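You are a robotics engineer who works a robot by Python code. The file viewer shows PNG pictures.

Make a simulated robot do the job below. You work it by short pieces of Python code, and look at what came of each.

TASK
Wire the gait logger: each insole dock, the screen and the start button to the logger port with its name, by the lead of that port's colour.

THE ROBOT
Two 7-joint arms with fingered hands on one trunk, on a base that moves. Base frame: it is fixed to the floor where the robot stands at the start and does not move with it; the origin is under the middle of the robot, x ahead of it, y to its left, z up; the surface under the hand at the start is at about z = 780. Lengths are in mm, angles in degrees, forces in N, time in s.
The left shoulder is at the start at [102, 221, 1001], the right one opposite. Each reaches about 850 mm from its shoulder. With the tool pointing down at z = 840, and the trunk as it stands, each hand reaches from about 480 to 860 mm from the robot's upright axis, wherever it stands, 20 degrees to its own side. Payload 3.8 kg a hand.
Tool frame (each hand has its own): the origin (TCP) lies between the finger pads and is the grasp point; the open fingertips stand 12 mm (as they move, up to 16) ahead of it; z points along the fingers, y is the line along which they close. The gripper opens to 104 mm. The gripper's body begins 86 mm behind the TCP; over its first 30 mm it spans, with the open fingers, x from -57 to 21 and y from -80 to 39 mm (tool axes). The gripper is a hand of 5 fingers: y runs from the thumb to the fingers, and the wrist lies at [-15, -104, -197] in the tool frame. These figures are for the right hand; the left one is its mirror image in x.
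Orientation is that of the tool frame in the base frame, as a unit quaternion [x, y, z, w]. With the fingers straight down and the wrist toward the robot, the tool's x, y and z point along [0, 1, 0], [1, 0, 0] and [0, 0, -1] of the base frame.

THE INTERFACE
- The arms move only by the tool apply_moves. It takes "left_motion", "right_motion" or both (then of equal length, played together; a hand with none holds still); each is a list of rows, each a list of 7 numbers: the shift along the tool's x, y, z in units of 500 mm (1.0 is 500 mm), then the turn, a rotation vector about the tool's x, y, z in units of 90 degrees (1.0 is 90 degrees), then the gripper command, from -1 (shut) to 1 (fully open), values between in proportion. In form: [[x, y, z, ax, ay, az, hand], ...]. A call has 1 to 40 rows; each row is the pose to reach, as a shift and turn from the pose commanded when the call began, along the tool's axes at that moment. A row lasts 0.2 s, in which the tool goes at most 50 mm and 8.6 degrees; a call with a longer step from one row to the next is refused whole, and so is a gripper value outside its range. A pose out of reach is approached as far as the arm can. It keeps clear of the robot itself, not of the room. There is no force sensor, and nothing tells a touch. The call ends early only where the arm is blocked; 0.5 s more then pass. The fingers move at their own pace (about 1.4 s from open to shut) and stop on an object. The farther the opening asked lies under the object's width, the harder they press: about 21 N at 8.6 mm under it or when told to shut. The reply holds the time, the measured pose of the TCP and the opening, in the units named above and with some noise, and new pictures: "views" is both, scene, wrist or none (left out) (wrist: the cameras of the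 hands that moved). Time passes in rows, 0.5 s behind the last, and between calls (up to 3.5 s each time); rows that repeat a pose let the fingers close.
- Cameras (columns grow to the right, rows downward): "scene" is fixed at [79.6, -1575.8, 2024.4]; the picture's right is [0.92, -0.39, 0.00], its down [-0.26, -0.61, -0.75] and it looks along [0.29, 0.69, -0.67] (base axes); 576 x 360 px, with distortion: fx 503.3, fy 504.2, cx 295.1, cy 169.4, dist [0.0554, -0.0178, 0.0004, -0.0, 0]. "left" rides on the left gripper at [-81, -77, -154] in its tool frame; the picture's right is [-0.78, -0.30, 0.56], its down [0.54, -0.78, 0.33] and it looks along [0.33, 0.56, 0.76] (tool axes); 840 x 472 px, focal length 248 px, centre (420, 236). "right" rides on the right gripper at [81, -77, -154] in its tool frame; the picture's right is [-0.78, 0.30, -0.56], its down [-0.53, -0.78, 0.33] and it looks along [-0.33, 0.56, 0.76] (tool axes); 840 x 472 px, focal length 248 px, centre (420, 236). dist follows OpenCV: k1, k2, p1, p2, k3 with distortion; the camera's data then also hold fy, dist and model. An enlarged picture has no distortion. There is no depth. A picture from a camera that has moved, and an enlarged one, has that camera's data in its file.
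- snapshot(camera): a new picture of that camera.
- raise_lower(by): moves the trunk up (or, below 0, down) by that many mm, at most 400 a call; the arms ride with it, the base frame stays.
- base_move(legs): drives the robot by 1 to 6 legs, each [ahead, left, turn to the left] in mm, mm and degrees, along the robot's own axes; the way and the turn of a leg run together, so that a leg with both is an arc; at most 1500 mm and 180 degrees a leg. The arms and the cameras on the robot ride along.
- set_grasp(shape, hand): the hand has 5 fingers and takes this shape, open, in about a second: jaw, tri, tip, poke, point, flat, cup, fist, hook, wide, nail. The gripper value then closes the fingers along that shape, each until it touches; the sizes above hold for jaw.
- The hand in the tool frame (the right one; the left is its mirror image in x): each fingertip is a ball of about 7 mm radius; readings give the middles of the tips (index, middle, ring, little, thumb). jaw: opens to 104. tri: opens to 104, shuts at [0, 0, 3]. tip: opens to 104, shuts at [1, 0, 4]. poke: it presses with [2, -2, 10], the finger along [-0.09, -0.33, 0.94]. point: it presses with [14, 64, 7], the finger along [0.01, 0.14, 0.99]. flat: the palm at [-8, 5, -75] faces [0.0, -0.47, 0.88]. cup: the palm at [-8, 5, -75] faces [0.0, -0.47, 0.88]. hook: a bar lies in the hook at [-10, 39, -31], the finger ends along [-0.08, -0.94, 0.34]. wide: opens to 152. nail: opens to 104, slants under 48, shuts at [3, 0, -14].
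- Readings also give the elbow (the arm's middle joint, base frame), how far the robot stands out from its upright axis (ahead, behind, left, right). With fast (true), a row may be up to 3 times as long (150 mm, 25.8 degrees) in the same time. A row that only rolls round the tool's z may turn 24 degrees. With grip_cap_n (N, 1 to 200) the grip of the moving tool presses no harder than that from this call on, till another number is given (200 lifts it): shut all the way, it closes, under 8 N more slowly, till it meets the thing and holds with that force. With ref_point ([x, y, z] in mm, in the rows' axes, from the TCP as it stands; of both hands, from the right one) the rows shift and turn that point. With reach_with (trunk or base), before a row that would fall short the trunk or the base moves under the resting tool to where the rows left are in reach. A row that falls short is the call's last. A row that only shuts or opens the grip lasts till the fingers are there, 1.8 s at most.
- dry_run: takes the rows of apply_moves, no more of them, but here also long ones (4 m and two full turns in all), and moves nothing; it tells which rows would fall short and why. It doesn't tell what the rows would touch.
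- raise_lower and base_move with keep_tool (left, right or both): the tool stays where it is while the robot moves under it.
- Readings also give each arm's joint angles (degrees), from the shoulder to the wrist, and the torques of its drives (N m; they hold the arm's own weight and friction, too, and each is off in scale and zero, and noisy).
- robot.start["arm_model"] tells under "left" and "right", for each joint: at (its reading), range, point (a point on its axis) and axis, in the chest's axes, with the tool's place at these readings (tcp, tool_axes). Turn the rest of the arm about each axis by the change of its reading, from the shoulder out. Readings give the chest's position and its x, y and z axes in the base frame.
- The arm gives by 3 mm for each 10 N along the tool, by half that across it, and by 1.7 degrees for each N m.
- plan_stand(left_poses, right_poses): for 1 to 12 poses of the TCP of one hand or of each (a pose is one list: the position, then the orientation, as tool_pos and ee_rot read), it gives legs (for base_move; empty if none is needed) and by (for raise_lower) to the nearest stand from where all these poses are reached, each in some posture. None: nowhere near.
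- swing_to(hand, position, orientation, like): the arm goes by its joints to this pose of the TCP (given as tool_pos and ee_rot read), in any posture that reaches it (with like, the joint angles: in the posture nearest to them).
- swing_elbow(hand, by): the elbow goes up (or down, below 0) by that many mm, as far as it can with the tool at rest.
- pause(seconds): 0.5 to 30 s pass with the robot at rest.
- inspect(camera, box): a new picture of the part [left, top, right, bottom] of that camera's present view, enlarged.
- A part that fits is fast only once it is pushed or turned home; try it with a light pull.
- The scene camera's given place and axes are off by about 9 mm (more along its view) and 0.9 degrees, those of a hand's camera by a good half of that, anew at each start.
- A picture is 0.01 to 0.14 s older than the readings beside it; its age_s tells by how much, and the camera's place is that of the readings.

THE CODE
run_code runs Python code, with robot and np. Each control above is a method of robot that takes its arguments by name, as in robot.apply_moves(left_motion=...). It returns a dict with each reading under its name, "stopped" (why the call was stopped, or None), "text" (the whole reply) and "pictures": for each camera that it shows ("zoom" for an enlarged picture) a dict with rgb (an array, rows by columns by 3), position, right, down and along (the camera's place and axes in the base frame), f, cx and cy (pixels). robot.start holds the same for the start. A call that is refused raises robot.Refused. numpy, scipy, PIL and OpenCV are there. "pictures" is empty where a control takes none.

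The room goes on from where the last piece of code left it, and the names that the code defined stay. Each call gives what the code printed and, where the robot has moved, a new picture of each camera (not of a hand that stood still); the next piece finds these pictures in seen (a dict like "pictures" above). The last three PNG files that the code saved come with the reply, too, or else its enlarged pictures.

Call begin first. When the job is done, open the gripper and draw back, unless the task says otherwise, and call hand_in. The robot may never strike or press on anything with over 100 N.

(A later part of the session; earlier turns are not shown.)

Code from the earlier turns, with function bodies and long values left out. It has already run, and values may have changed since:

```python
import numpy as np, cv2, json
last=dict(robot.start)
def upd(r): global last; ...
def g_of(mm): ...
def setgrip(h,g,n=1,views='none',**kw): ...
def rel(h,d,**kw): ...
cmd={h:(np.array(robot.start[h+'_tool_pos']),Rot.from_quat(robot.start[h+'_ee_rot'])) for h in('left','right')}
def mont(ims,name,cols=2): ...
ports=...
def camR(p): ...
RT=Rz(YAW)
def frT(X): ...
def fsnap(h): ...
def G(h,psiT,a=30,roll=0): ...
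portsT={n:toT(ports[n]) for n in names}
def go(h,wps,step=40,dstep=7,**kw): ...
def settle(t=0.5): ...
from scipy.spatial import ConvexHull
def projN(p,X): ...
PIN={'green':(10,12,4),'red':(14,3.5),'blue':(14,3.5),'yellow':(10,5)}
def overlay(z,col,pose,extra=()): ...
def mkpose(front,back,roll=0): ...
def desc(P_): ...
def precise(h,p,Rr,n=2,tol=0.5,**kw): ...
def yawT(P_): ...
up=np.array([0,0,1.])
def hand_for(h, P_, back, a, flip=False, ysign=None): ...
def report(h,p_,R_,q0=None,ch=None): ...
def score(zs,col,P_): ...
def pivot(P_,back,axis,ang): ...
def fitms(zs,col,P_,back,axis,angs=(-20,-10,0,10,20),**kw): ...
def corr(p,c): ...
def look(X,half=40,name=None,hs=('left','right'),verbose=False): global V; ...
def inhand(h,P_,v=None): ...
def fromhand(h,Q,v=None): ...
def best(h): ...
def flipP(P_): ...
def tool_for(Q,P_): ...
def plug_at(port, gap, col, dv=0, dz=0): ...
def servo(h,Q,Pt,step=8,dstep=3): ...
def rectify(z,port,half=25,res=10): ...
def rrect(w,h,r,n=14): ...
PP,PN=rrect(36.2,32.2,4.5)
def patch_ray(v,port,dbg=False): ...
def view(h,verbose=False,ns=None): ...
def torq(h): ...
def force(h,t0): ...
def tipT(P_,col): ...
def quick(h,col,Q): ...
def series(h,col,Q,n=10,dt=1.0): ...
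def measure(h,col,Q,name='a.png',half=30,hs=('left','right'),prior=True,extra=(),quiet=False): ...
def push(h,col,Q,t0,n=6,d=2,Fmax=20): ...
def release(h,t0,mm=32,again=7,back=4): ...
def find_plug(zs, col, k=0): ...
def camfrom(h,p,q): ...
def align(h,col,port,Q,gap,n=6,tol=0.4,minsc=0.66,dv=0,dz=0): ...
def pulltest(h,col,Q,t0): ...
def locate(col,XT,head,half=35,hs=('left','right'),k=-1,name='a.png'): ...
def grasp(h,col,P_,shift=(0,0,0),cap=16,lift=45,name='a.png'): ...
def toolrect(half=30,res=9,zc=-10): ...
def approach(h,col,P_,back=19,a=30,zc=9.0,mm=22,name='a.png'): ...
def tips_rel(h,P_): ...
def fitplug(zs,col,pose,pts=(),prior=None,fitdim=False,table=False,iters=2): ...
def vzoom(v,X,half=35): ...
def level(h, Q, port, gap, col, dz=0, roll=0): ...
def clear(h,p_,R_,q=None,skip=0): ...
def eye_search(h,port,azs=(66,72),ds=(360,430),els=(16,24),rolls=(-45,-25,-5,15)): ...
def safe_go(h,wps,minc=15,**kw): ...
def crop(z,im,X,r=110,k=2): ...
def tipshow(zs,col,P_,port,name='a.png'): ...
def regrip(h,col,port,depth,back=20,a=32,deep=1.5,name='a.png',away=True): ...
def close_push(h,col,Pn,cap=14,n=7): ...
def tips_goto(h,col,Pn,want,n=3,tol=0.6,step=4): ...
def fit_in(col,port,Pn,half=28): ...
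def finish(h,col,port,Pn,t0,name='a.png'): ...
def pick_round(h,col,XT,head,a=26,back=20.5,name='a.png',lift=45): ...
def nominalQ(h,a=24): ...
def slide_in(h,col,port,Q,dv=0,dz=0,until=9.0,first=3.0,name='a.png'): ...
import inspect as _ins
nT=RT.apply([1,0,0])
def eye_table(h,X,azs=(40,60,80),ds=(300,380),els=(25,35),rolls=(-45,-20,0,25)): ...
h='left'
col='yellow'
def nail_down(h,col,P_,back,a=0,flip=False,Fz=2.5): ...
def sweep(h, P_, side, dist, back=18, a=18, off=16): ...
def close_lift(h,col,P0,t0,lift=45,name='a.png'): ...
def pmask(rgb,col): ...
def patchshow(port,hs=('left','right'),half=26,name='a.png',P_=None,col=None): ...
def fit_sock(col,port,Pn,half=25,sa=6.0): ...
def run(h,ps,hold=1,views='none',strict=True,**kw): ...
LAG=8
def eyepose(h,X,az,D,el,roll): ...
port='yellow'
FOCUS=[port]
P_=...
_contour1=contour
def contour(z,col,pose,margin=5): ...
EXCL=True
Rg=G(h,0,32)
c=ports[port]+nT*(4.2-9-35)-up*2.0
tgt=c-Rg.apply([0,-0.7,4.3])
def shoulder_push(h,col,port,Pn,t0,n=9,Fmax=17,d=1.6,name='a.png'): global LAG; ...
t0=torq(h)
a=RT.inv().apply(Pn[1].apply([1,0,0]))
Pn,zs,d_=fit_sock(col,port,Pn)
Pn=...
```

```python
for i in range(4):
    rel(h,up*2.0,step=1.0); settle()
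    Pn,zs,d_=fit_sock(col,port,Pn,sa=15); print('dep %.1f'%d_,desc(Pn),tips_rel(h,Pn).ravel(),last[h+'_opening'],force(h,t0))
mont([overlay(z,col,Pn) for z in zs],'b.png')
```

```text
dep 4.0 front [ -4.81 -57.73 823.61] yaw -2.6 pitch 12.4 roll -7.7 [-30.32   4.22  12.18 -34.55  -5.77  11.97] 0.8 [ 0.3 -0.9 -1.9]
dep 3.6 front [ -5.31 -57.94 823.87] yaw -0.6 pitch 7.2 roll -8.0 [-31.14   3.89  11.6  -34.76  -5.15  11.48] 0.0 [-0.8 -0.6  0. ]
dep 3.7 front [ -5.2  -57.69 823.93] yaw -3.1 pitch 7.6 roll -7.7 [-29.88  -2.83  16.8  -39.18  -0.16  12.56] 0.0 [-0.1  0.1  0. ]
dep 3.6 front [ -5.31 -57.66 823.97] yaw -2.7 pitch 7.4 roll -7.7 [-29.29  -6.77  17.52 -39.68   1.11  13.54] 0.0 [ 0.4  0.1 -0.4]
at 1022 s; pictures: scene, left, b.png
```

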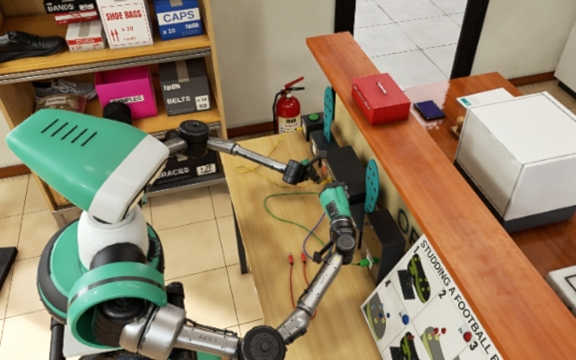

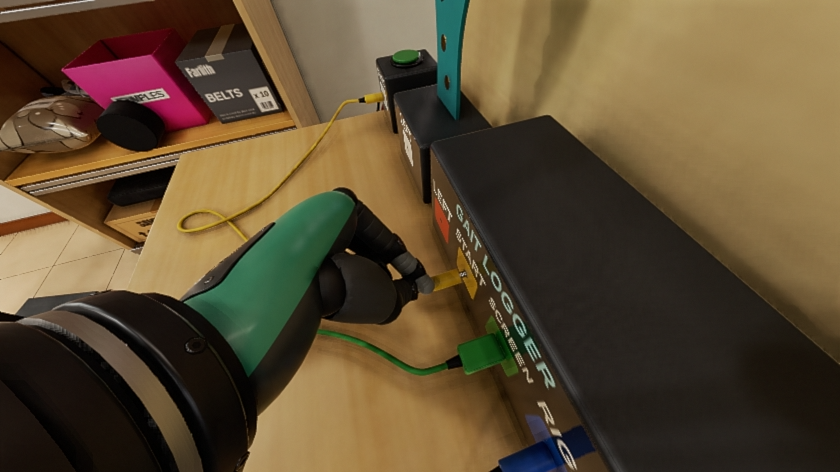

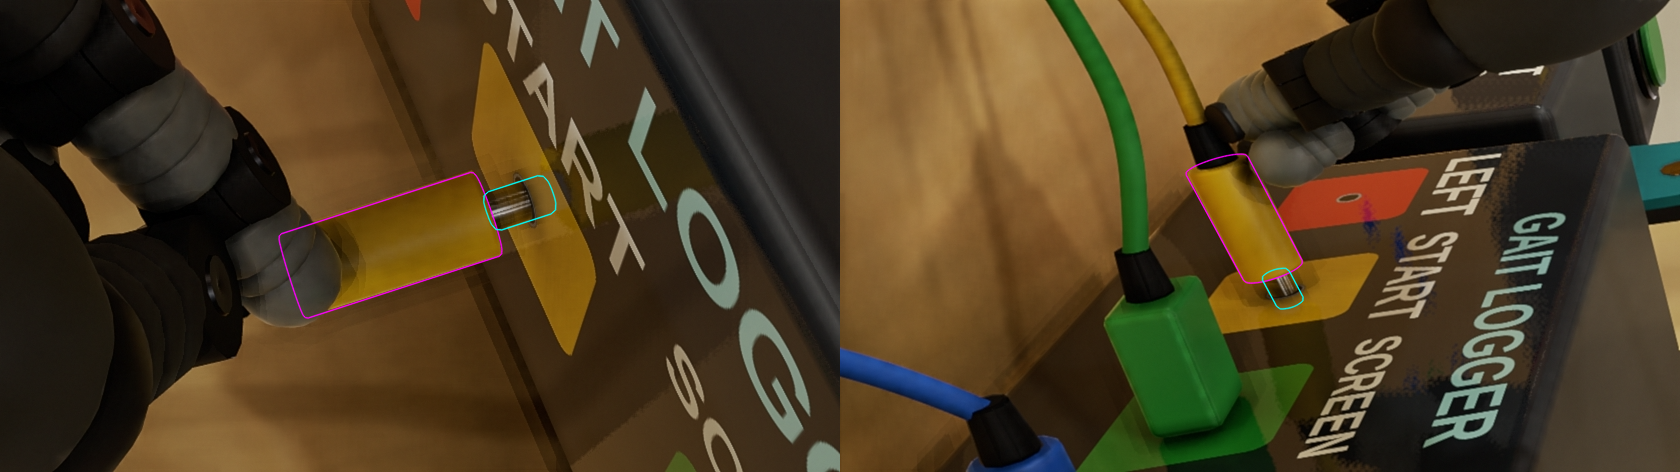

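```python
rel(h,up*14,step=4); setgrip(h,g_of(22),n=3,grip_cap_n=12); settle(); print(last[h+'_fingertips'])
Pn,zs,d_=fit_sock(col,port,Pn,sa=15); print('dep %.1f'%d_,desc(Pn),tips_rel(h,Pn).ravel())
tips_goto(h,col,Pn,[-35.5,0.0,10],tol=1.0,n=2,step=6)
tips_goto(h,col,Pn,[-35.5,0.0,-0.5],tol=0.7,n=2,step=4)
setgrip(h,g_of(13),n=2); settle()
Pn,zs,d_=fit_sock(col,port,Pn,sa=15); print('dep %.1f'%d_,desc(Pn),tips_rel(h,Pn).ravel(),last[h+'_opening'])
tips_goto(h,col,Pn,[-34.5,0.0,-1.0],tol=0.5,n=4)
zs=look(Pn[0]-nT*22,26)
mont([overlay(z,col,Pn) for z in zs],'b.png')
```

```text
[[0.3, 16.8, 4.5], [8.2, -4.2, -47.1], [25.1, -6.9, -54.9], [35.3, -7.6, -62.1], [-0.5, -19.2, 3.7]]
dep 3.8 front [ -4.84 -56.95 823.69] yaw -12.9 pitch 10.0 roll -6.2 [-13.98  11.77  25.84  -1.85 -22.13  25.16]
tips [-38.97  19.06   7.75 -30.68 -15.99   7.32]
tips [-39.78  17.55  -0.1  -31.46 -17.49  -0.54]
dep 3.3 front [ -5.6  -57.25 824.94] yaw -6.9 pitch -3.6 roll -6.6 [-34.09  19.72  -8.86 -33.4  -10.21  -8.33] 13.5
tips [-35.24  13.89  -0.99 -34.18 -14.58  -0.7 ]
at 1037 s; pictures: scene, left, b.png
```

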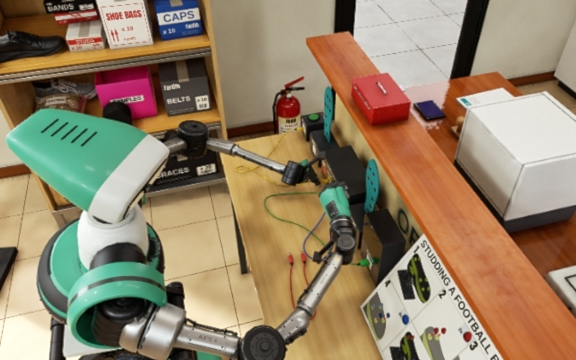

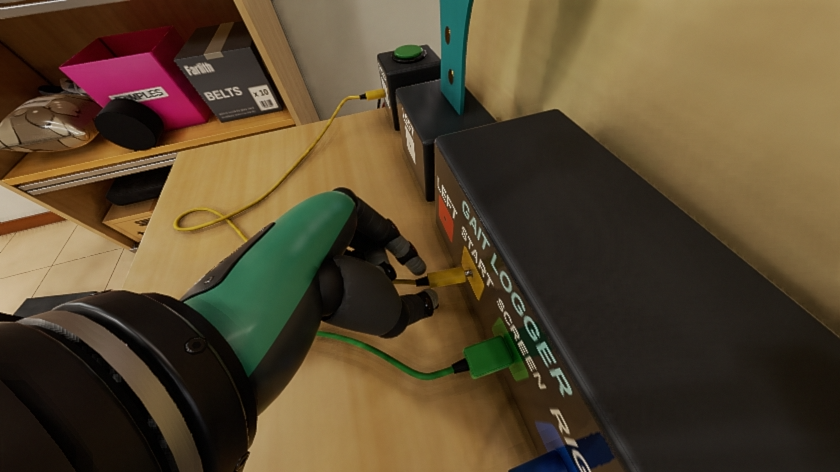

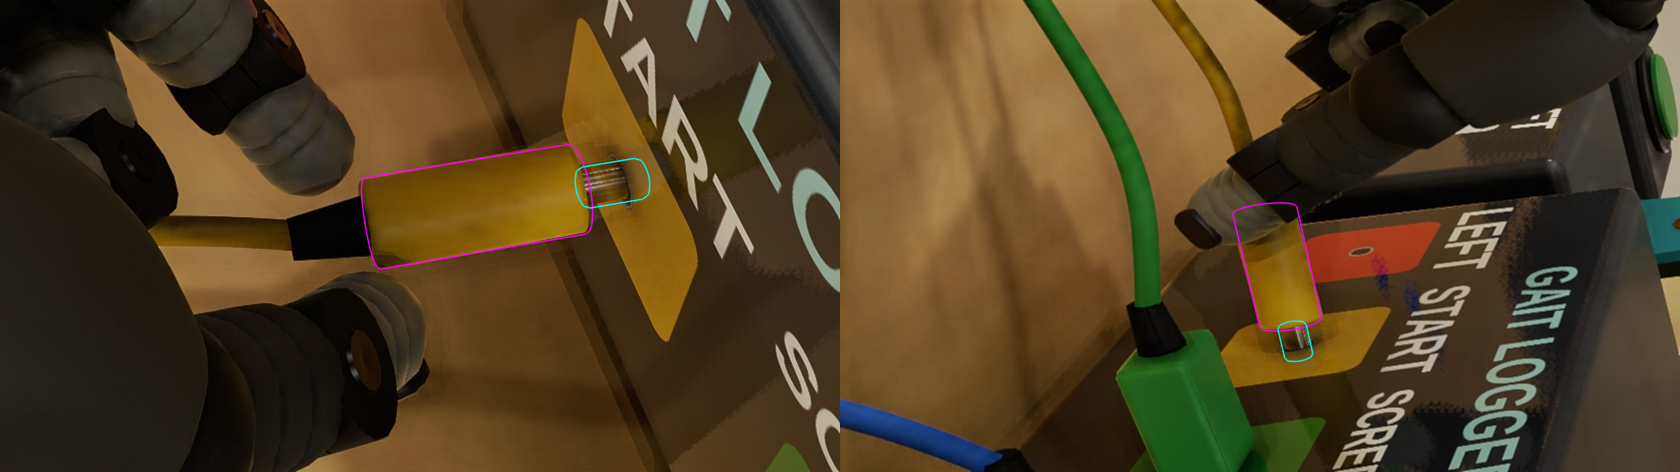

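```python
for i in range(2):
    Pn,zs,d_=fit_sock(col,port,Pn,sa=15); print('dep %.1f'%d_,desc(Pn),tips_rel(h,Pn).ravel(),round(score(zs,col,Pn),2))
e=np.array([-34.5,0,-1.0])-tips_rel(h,Pn).mean(0)
if np.abs(e).max()>0.9: tips_goto(h,col,Pn,[-34.5,0.0,-1.0],tol=0.5,n=3)
t0=torq(h); setgrip(h,g_of(7),n=2,grip_cap_n=8); setgrip(h,-1,n=3); settle()
Pn,zs,d_=fit_sock(col,port,Pn,sa=15); print('dep %.1f'%d_,desc(Pn),tips_rel(h,Pn).ravel(),last[h+'_opening'],force(h,t0))
zs=look(Pn[0]-nT*22,26)
mont([overlay(z,col,Pn) for z in zs],'b.png')
```

```text
dep 3.2 front [ -5.71 -57.25 824.77] yaw -7.1 pitch -2.9 roll -6.6 [-35.21  13.77  -0.31 -34.06 -14.7   -0.03] 0.6
dep 3.1 front [ -5.82 -57.27 824.8 ] yaw -7.2 pitch -3.0 roll -6.6 [-35.13  13.74  -0.4  -33.93 -14.73  -0.12] 0.59
dep 3.6 front [ -5.34 -57.15 824.86] yaw -7.8 pitch -2.6 roll -6.6 [-35.79   9.1    1.04 -34.76 -10.24   1.45] 9.0 [-0.   0.2  0.6]
at 1040 s; pictures: scene, left, b.png
```

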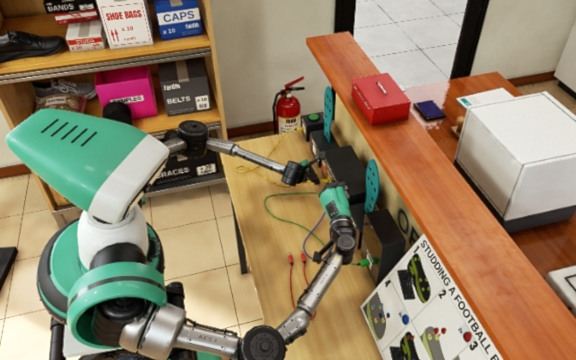

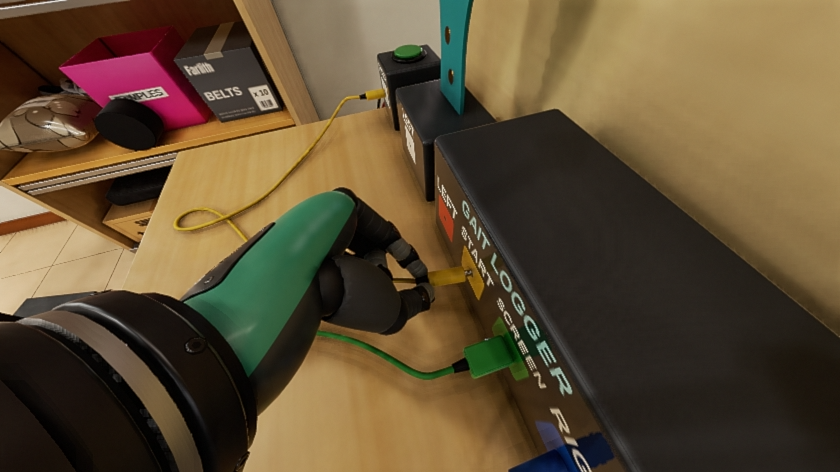

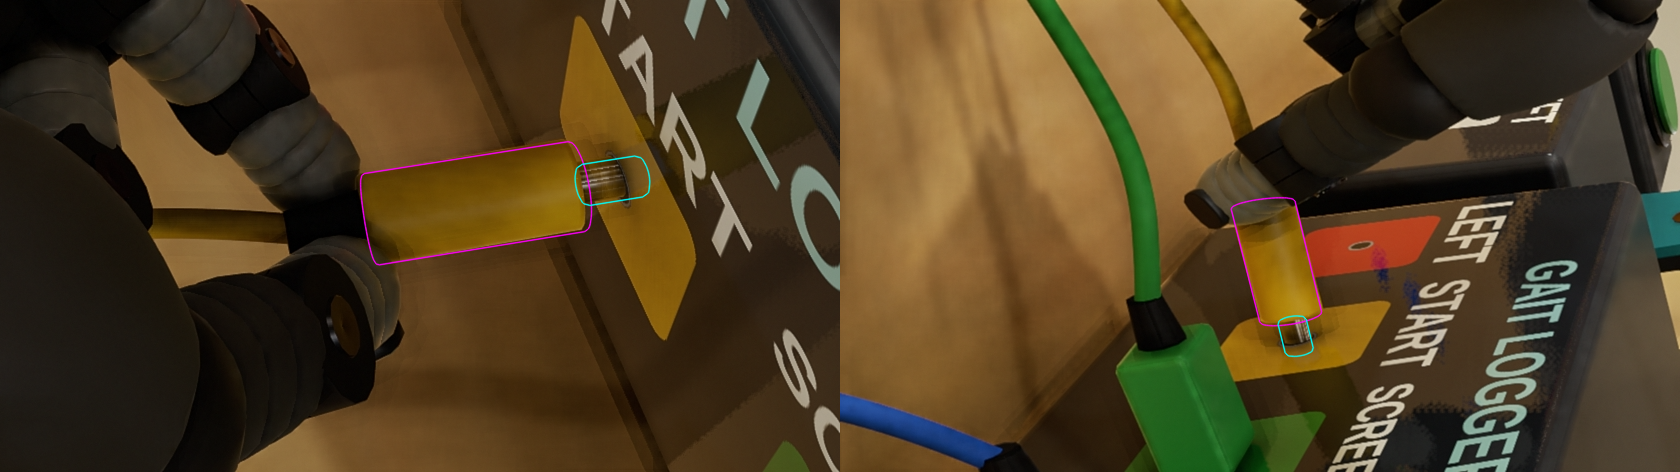

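```python
for i in range(2):
    a=RT.inv().apply(Pn[1].apply([1,0,0]))
    rel(h,RT.apply([1.0,a[1]*40*0.8,a[2]*40*0.8-0.4]),step=1.2); settle()
    Pn,zs,d_=fit_sock(col,port,Pn,sa=15); print('dep %.1f'%d_,desc(Pn),tips_rel(h,Pn).ravel(),last[h+'_opening'],force(h,t0),round(score(zs,col,Pn),2))
zs=look(Pn[0]-nT*22,26)
mont([overlay(z,col,Pn) for z in zs],'b.png')
```

```text
dep 3.8 front [ -5.2  -57.62 824.56] yaw -4.1 pitch -0.6 roll -6.5 [-34.62   7.92   1.15 -35.06 -10.36   1.42] 7.5 [ 3.1 -0.6  0.6] 0.58
dep 4.1 front [ -4.92 -57.8  824.51] yaw -0.4 pitch 0.9 roll -6.5 [-34.28   8.17   1.09 -35.1   -9.64   2.07] 7.6 [ 3.8 -1.5  0.9] 0.63
at 1043 s; pictures: scene, left, b.png
```

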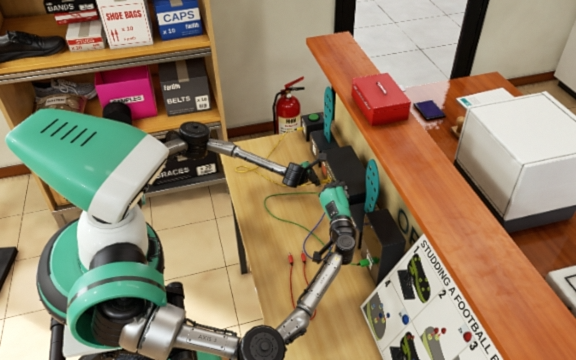

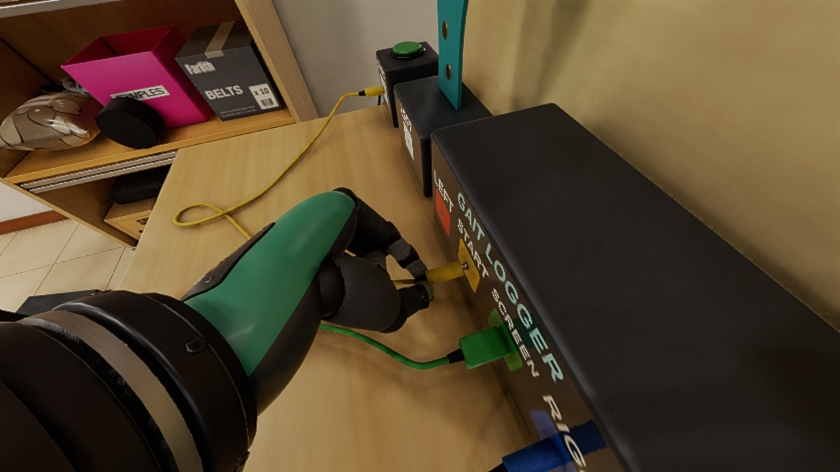

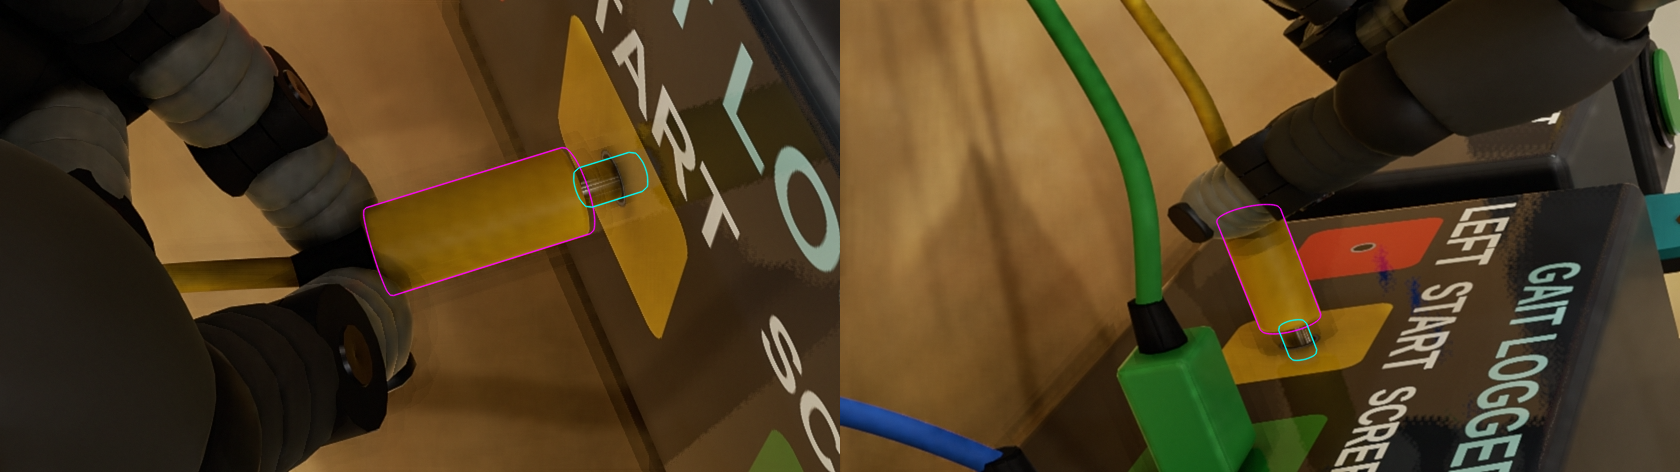

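```python
rel(h,-nT*1.5,step=1.2); setgrip(h,g_of(13),n=2); settle()
for i in range(2):
    Pn,zs,d_=fit_sock(col,port,Pn,sa=15); print('dep %.1f'%d_,desc(Pn),tips_rel(h,Pn).ravel(),round(score(zs,col,Pn),2))
tips_goto(h,col,Pn,[-34.5,-0.3,-1.8],tol=0.5,n=3)
Pn,zs,d_=fit_sock(col,port,Pn,sa=15); print('dep %.1f'%d_,desc(Pn),tips_rel(h,Pn).ravel(),round(score(zs,col,Pn),2))
t0=torq(h); setgrip(h,g_of(7),n=2,grip_cap_n=8); setgrip(h,-1,n=3); settle()
Pn,zs,d_=fit_sock(col,port,Pn,sa=15); print('dep %.1f'%d_,desc(Pn),tips_rel(h,Pn).ravel(),last[h+'_opening'],force(h,t0))
zs=look(Pn[0]-nT*22,26)
mont([overlay(z,col,Pn) for z in zs],'b.png')
```

```text
dep 3.8 front [ -5.26 -58.11 824.28] yaw -0.6 pitch 2.6 roll -6.5 [-32.97  11.97   0.11 -34.44 -14.85   1.42] 0.64
dep 3.8 front [ -5.23 -58.06 824.27] yaw -0.7 pitch 2.9 roll -6.5 [-32.99  11.9    0.29 -34.39 -14.93   1.6 ] 0.67
tips [-34.12  12.45  -1.43 -35.53 -14.38  -0.06]
dep 3.7 front [ -5.31 -58.07 824.32] yaw -0.3 pitch 2.6 roll -6.5 [-33.94  12.73  -1.69 -35.58 -14.08  -0.31] 0.57
dep 4.0 front [ -5.04 -57.83 824.39] yaw 0.2 pitch 2.9 roll -6.5 [-34.3    7.36  -1.44 -36.01  -9.64   0.24] 5.2 [ 2.1 -0.  -0.7]
at 1052 s; pictures: scene, b.png
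```

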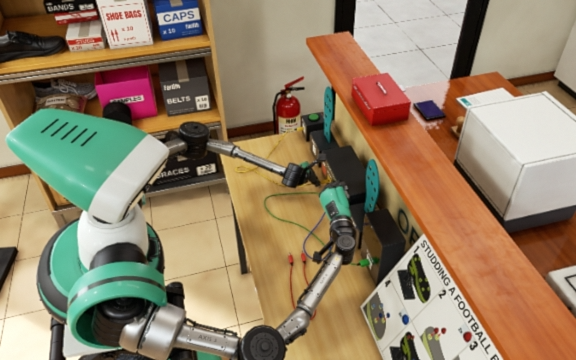

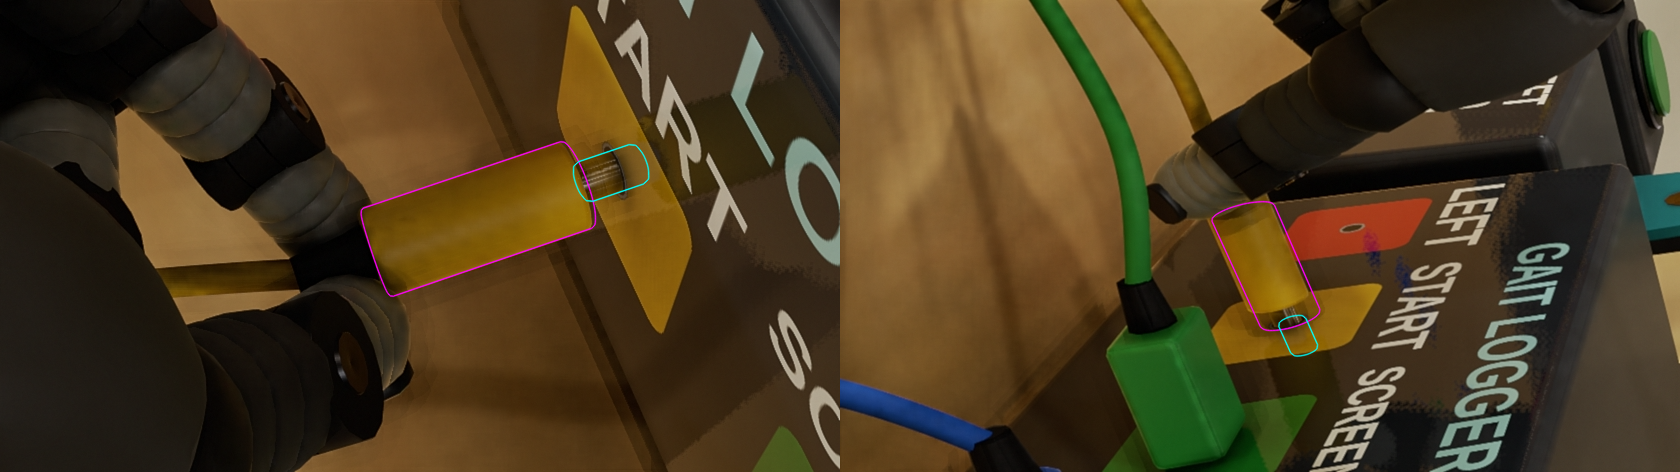

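```python
_view1=view; FREEZE={}
def view(h,verbose=False,ns=None):
    if h not in FREEZE: return _view1(h,verbose,ns)
    p=fsnap(h); pos,Rc=FREEZE[h]; c=np.r_[pos-p['position'],(Rc*camR(p).inv()).as_rotvec(degrees=True)]
    q=corr(p,c); q['c']=c; q['nports']=3; return q
def freeze(h,port,n=5):
    FREEZE.pop(h,None); vs=[]
    for i in range(n):
        if i: settle()
        vs.append(view(h))
    # keep the view whose picture of the port is the median one
    uv=[]; 
    for v in vs:
        d=camR(v).inv().apply(ports[port]-v['position']); uv.append(d[:2]/d[2]*440)
    uv=np.array(uv); print(uv.round(2).tolist(),[v['nports'] for v in vs]); i=np.argmin(np.linalg.norm(uv-np.median(uv,0),axis=1))
    FREEZE[h]=(vs[i]['position'].copy(),camR(vs[i]))
freeze('right',port)
setgrip(h,-1,n=3,grip_cap_n=200); settle()
Pn,zs,d_=fit_sock(col,port,Pn,sa=15); tr=tips_rel(h,Pn); print('dep %.1f'%d_,desc(Pn),tr.ravel(),last[h+'_opening'],force(h,t0))
mont([overlay(z,col,Pn) for z in zs],'b.png')
if d_>3.3 and abs(tr[:,2].mean())<2.2:
    a=RT.inv().apply(Pn[1].apply([1,0,0])); rel(h,RT.apply([1.0,a[1]*38*0.7,a[2]*38*0.6]),step=1.2)
    Pn=shoulder_push(h,col,port,Pn,t0,n=9)
```

```text
[[-340.91, 19.3], [-341.0, 19.6], [-341.06, 19.54], [-341.0, 19.38], [-341.0, 19.38]] [1, 1, 1, 1, 1]
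dep 4.0 front [ -4.98 -57.99 824.27] yaw -0.5 pitch 2.2 roll -6.5 [-34.28   7.06  -1.09 -36.59  -8.76   0.11] 2.0 [ 2.1 -0.2 -0.1]
depth 6.0 ang [-0.8 -8.6] tips [-36.6    1.24  -9.46] F [ 7.4 -1.5  2. ] 1.3 0.63
at 1057 s; pictures: scene, left, b.png, a.png
```

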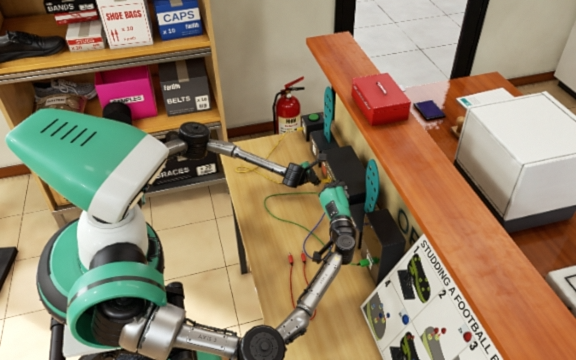

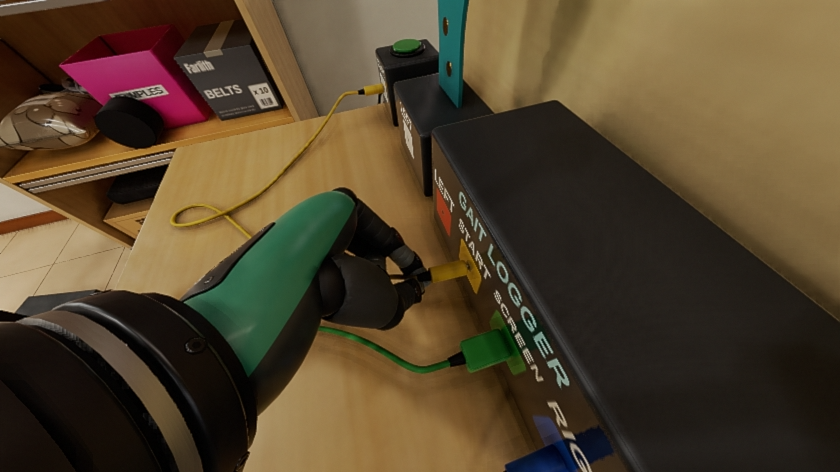

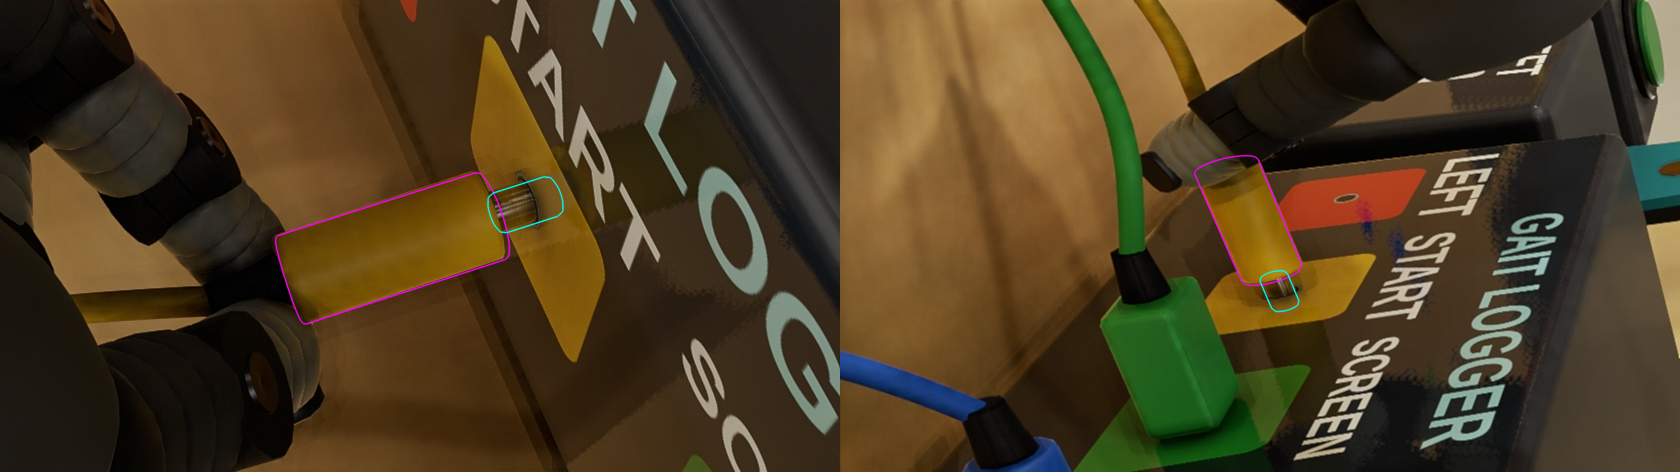

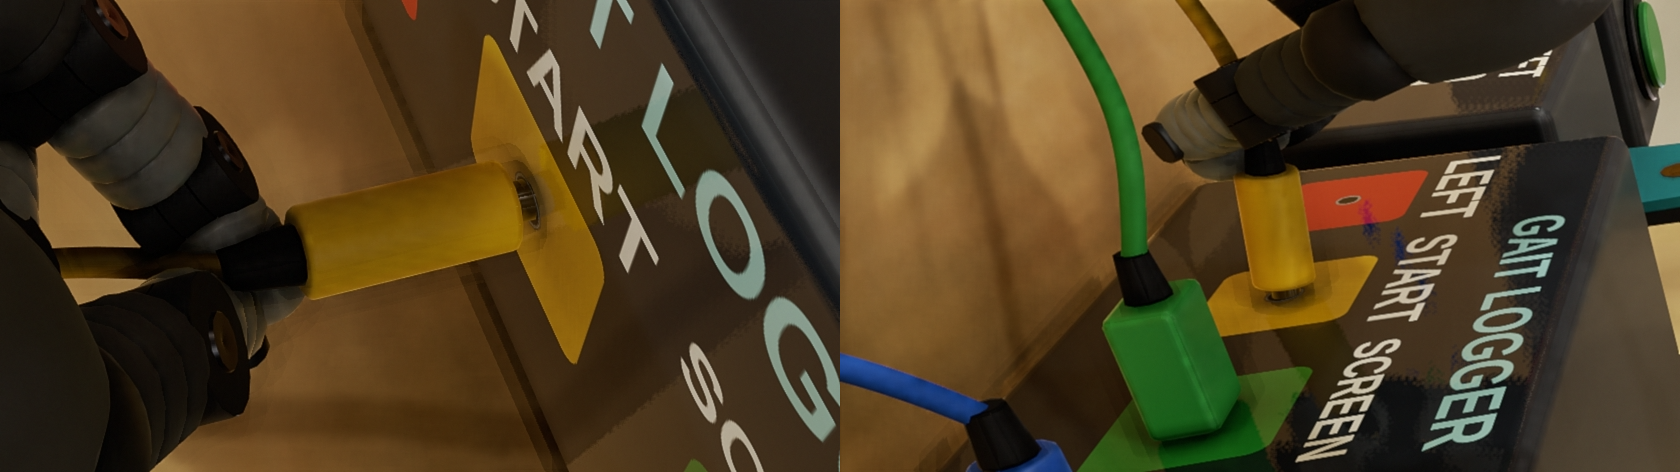

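```python
LAG=14
for i in range(3):
    rel(h,-up*1.8+nT*0.3,step=1.0); settle()
    Pn,zs,d_=fit_sock(col,port,Pn,sa=15); tr=tips_rel(h,Pn); print('dep %.1f'%d_,desc(Pn),tr.ravel(),last[h+'_opening'],force(h,t0))
    if RT.inv().apply(Pn[1].apply([1,0,0]))[2]>-0.02: break
LAG=8
mont([z['rgb'] for z in zs],'b.png')
```

```text
dep 5.7 front [ -3.18 -57.85 825.1 ] yaw -0.3 pitch -8.7 roll -6.4 [-32.37   2.24  -8.45 -40.13   0.89 -10.93] 1.9 [ 7.8 -1.   0.8]
dep 5.9 front [ -3.06 -57.85 825.03] yaw -0.2 pitch -7.7 roll -6.4 [-33.24   2.09  -8.54 -40.04   1.47 -11.62] 1.7 [ 5.8 -1.3  1.2]
dep 5.7 front [ -3.28 -57.97 825.02] yaw 1.5 pitch -7.2 roll -6.2 [-33.23   0.96  -8.66 -41.05   3.88 -12.11] 1.8 [ 5.6 -1.3  0.4]
at 1061 s; pictures: scene, left, b.png
```

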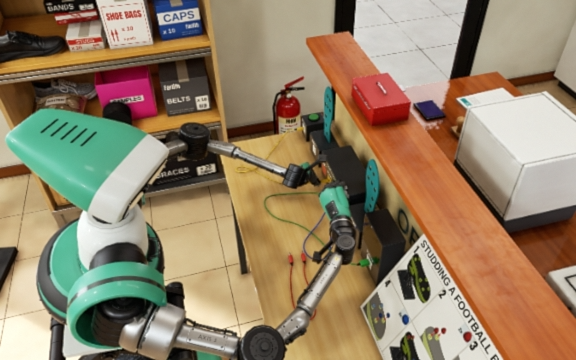

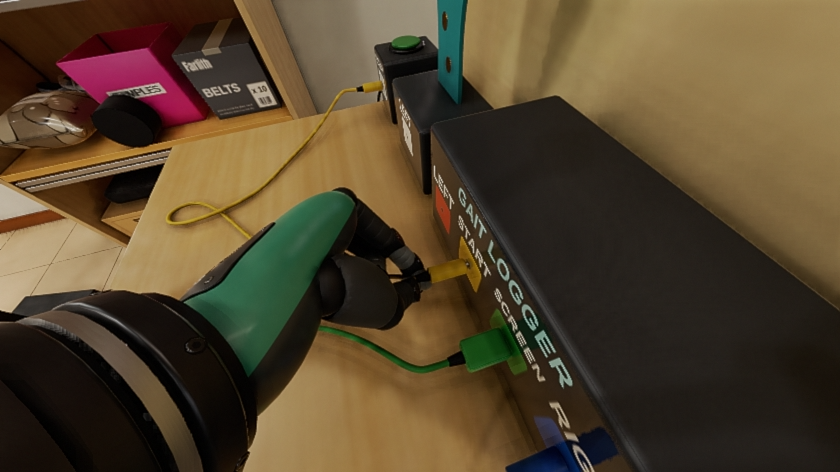

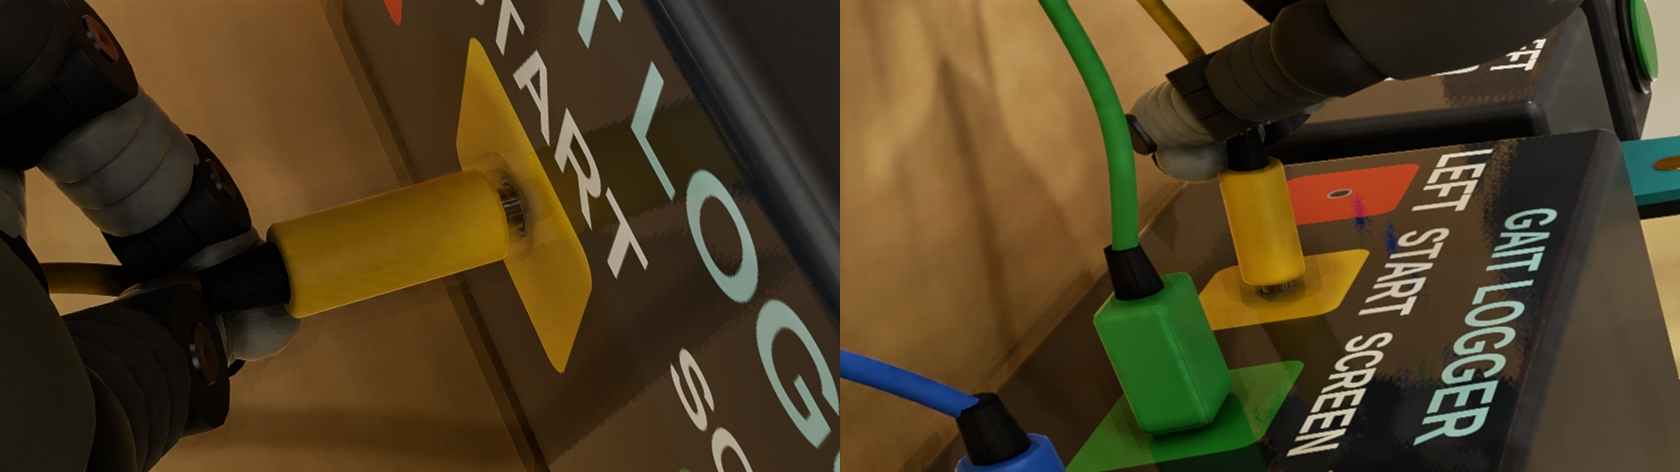

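```python
LAG=14
rel(h,-nT*4-up*2,step=1.5); setgrip(h,g_of(10),n=3,grip_cap_n=8); setgrip(h,g_of(20),n=2); settle()
LAG=8
for i in range(2):
    Pn,zs,d_=fit_sock(col,port,Pn,sa=15); tr=tips_rel(h,Pn); print('dep %.1f'%d_,desc(Pn),tr.ravel(),last[h+'_opening'],force(h,t0),score(zs,col,Pn))
mont([overlay(z,col,Pn) for z in zs],'b.png')
```

```text
dep 5.2 front [ -3.77 -58.12 824.78] yaw 2.9 pitch -3.4 roll -6.0 [-34.31  18.19 -13.31 -37.39 -16.01 -12.17] 15.6 [ 0.6  0.5 -0.5] 0.7806922483368627
dep 5.3 front [ -3.73 -58.03 824.84] yaw 3.0 pitch -3.2 roll -6.0 [-34.36  18.17 -13.25 -37.5  -16.02 -12.1 ] 15.6 [ 0.6  0.5 -0.5] 0.7613851954660095
at 1070 s; pictures: scene, left, b.png
```

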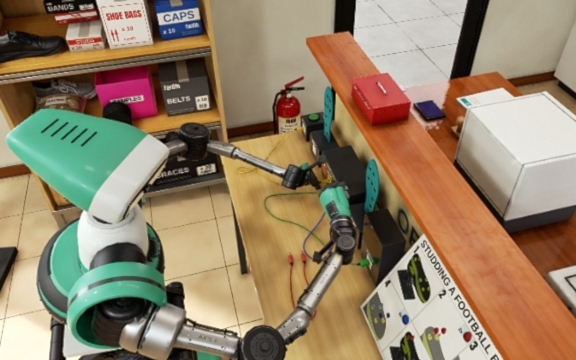

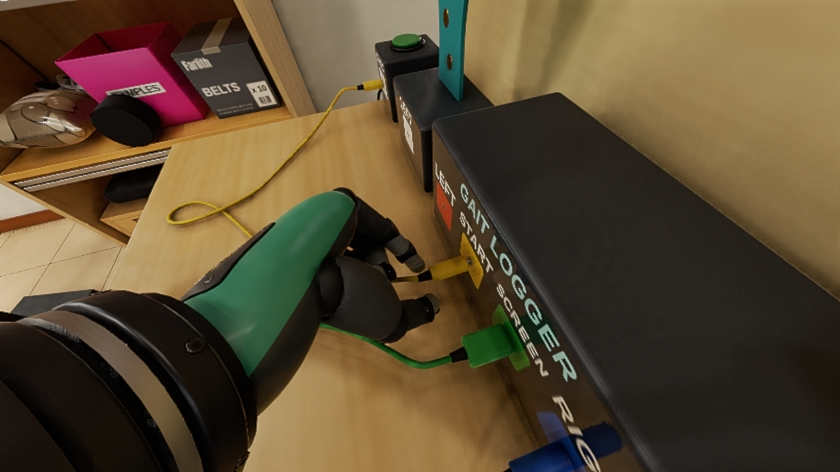

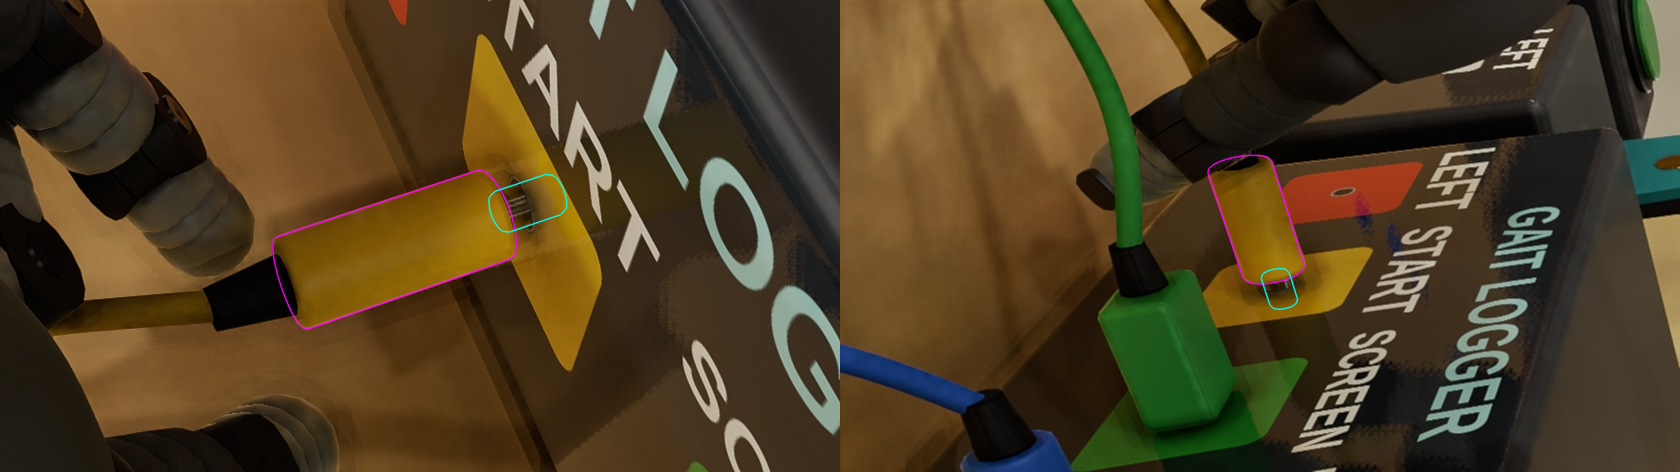

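```python
tips_goto(h,col,Pn,[-35,-0.3,0.0],tol=0.6,n=3,step=3)
setgrip(h,g_of(13),n=2); settle()
for i in range(2):
    Pn,zs,d_=fit_sock(col,port,Pn,sa=15); print('dep %.1f'%d_,desc(Pn),tips_rel(h,Pn).ravel(),round(score(zs,col,Pn),2))
tips_goto(h,col,Pn,[-34.5,-0.3,0.1],tol=0.4,n=3)
t0=torq(h); setgrip(h,g_of(7),n=2,grip_cap_n=8); setgrip(h,-1,n=3); settle()
for i in range(2):
    Pn,zs,d_=fit_sock(col,port,Pn,sa=15); print('dep %.1f'%d_,desc(Pn),tips_rel(h,Pn).ravel(),last[h+'_opening'],force(h,t0))
zs=look(Pn[0]-nT*22,26)
mont([overlay(z,col,Pn) for z in zs],'b.png')
```

```text
tips [-33.7   16.52  -1.02 -36.86 -17.66   0.16]
dep 5.2 front [ -3.75 -58.1  824.75] yaw 3.2 pitch -2.2 roll -6.0 [-33.59  13.71   1.4  -35.94 -14.8    1.11] 0.65
dep 5.2 front [ -3.77 -58.09 824.74] yaw 3.0 pitch -2.1 roll -6.0 [-33.62  13.61   1.5  -35.87 -14.91   1.22] 0.68
tips [-33.67  14.17   0.71 -35.92 -14.35   0.41]
dep 6.1 front [ -2.94 -57.88 824.64] yaw 1.1 pitch -0.5 roll -6.1 [-34.55   7.26   2.11 -37.75  -9.49   3.4 ] 4.6 [ 2.4 -0.5 -0.6]
dep 6.1 front [ -2.87 -57.87 824.64] yaw 0.9 pitch -0.7 roll -6.1 [-34.58   7.34   1.91 -37.72  -9.42   3.19] 4.6 [ 2.4 -0.5 -0.6]
at 1078 s; pictures: scene, left, b.png
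```

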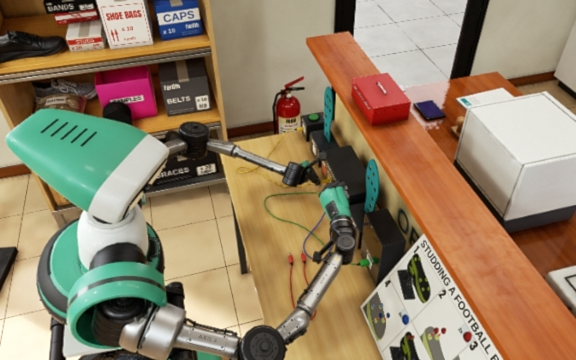

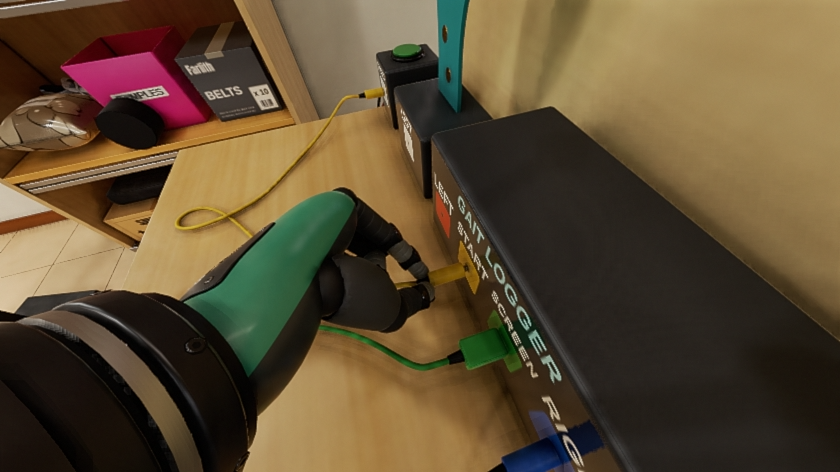

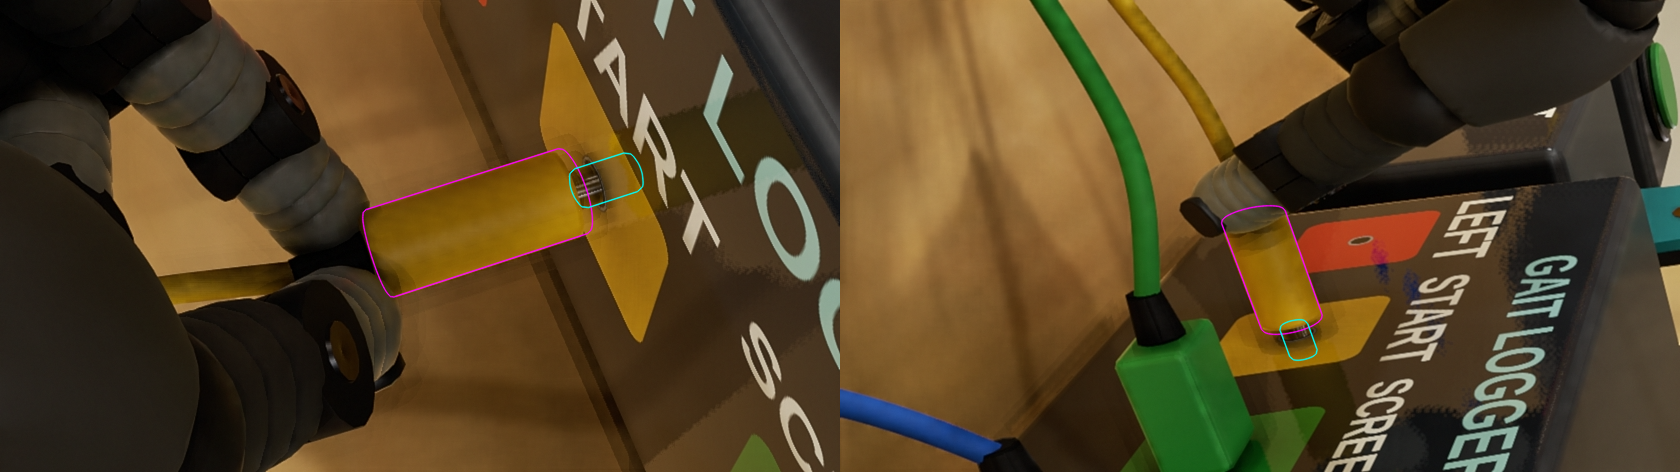

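```python
rel(h,-up*0.5,step=1)
Pn=shoulder_push(h,col,port,Pn,t0,n=6,d=1.4)
```

```text
depth 5.9 ang [0.6 1.5] tips [-35.63  -1.14   2.82] F [ 3.6 -0.6 -0.9] 4.6 0.71
depth 6.0 ang [0.  1.7] tips [-35.27  -0.71   2.68] F [ 5.  -1.  -0.3] 4.6 0.56
depth 5.9 ang [-0.2  1.6] tips [-35.59  -0.49   3.86] F [ 8.  -1.2  0.2] 4.5 0.61
depth 6.1 ang [-3.   1.2] tips [-34.72  -0.95   4.09] F [11.6 -1.5 -0.5] 4.3 0.56
depth 6.2 ang [-3.6  2.1] tips [-34.28  -1.01   4.3 ] F [12. -2.  0.] 4.3 0.55
depth 10.6 ang [-0.8 -1.4] tips [-35.91  -1.     4.29] F [ 9.2 -1.8  0. ] 4.3 0.3
at 1086 s; pictures: scene, left, a.png
```

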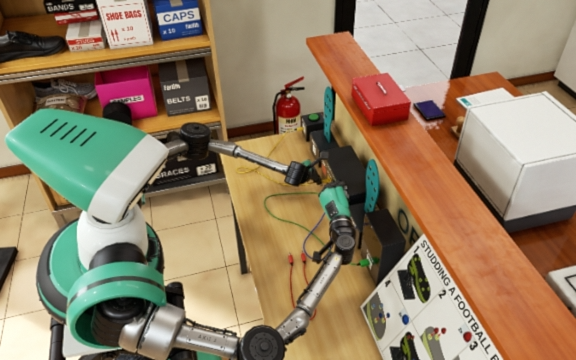

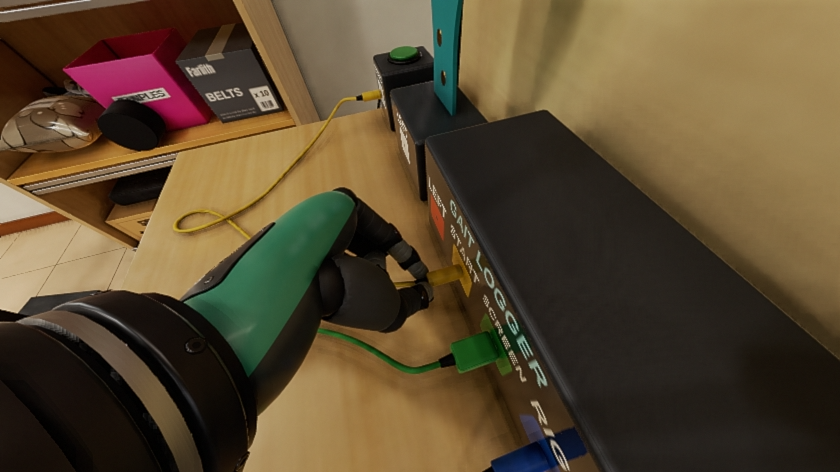

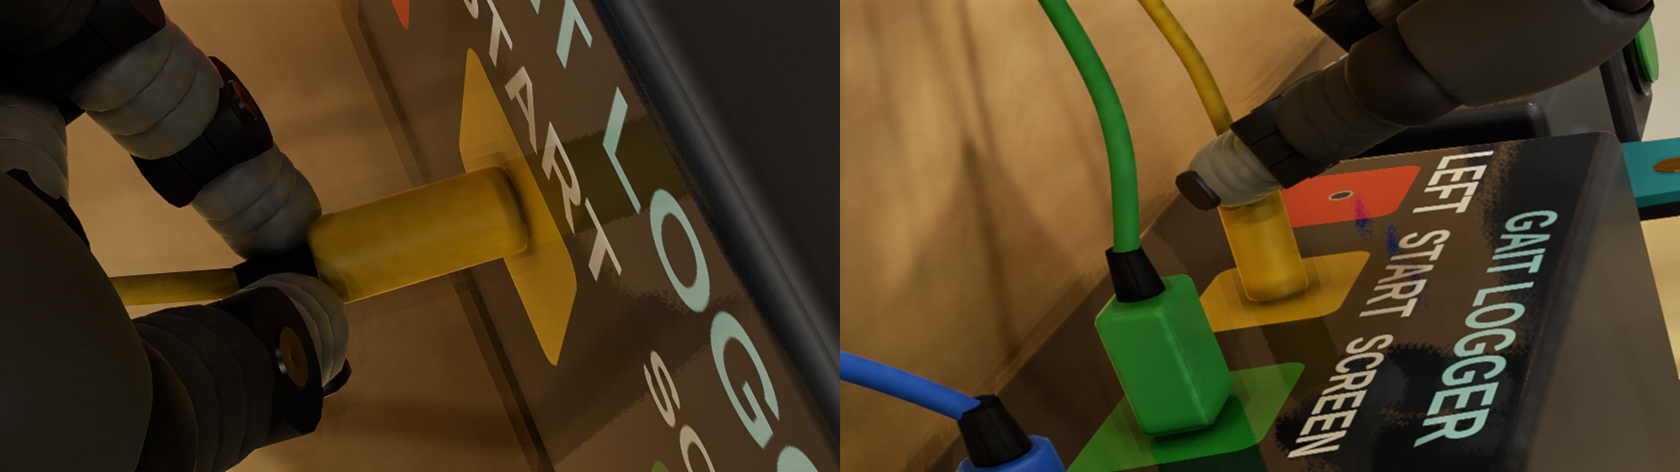

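```python
LAG=14
rel(h,nT*1.5,step=1); settle(); print(force(h,t0))
Pn=plug_at(port,-9.0,col)
def fit_in(col,port,Pn,half=28): return fit_sock(col,port,Pn,half,sa=2.0)
finish(h,col,port,Pn,t0)
LAG=8
```

```text
[12.  -2.4  0.4]
tips [-19.21  18.55   1.19 -19.4  -18.45   0.85]
pull [-2.1  0.2 -1.3]
depth under pull 9.2
depth at rest 9.2
at 1104 s; pictures: scene, left, a.png
```

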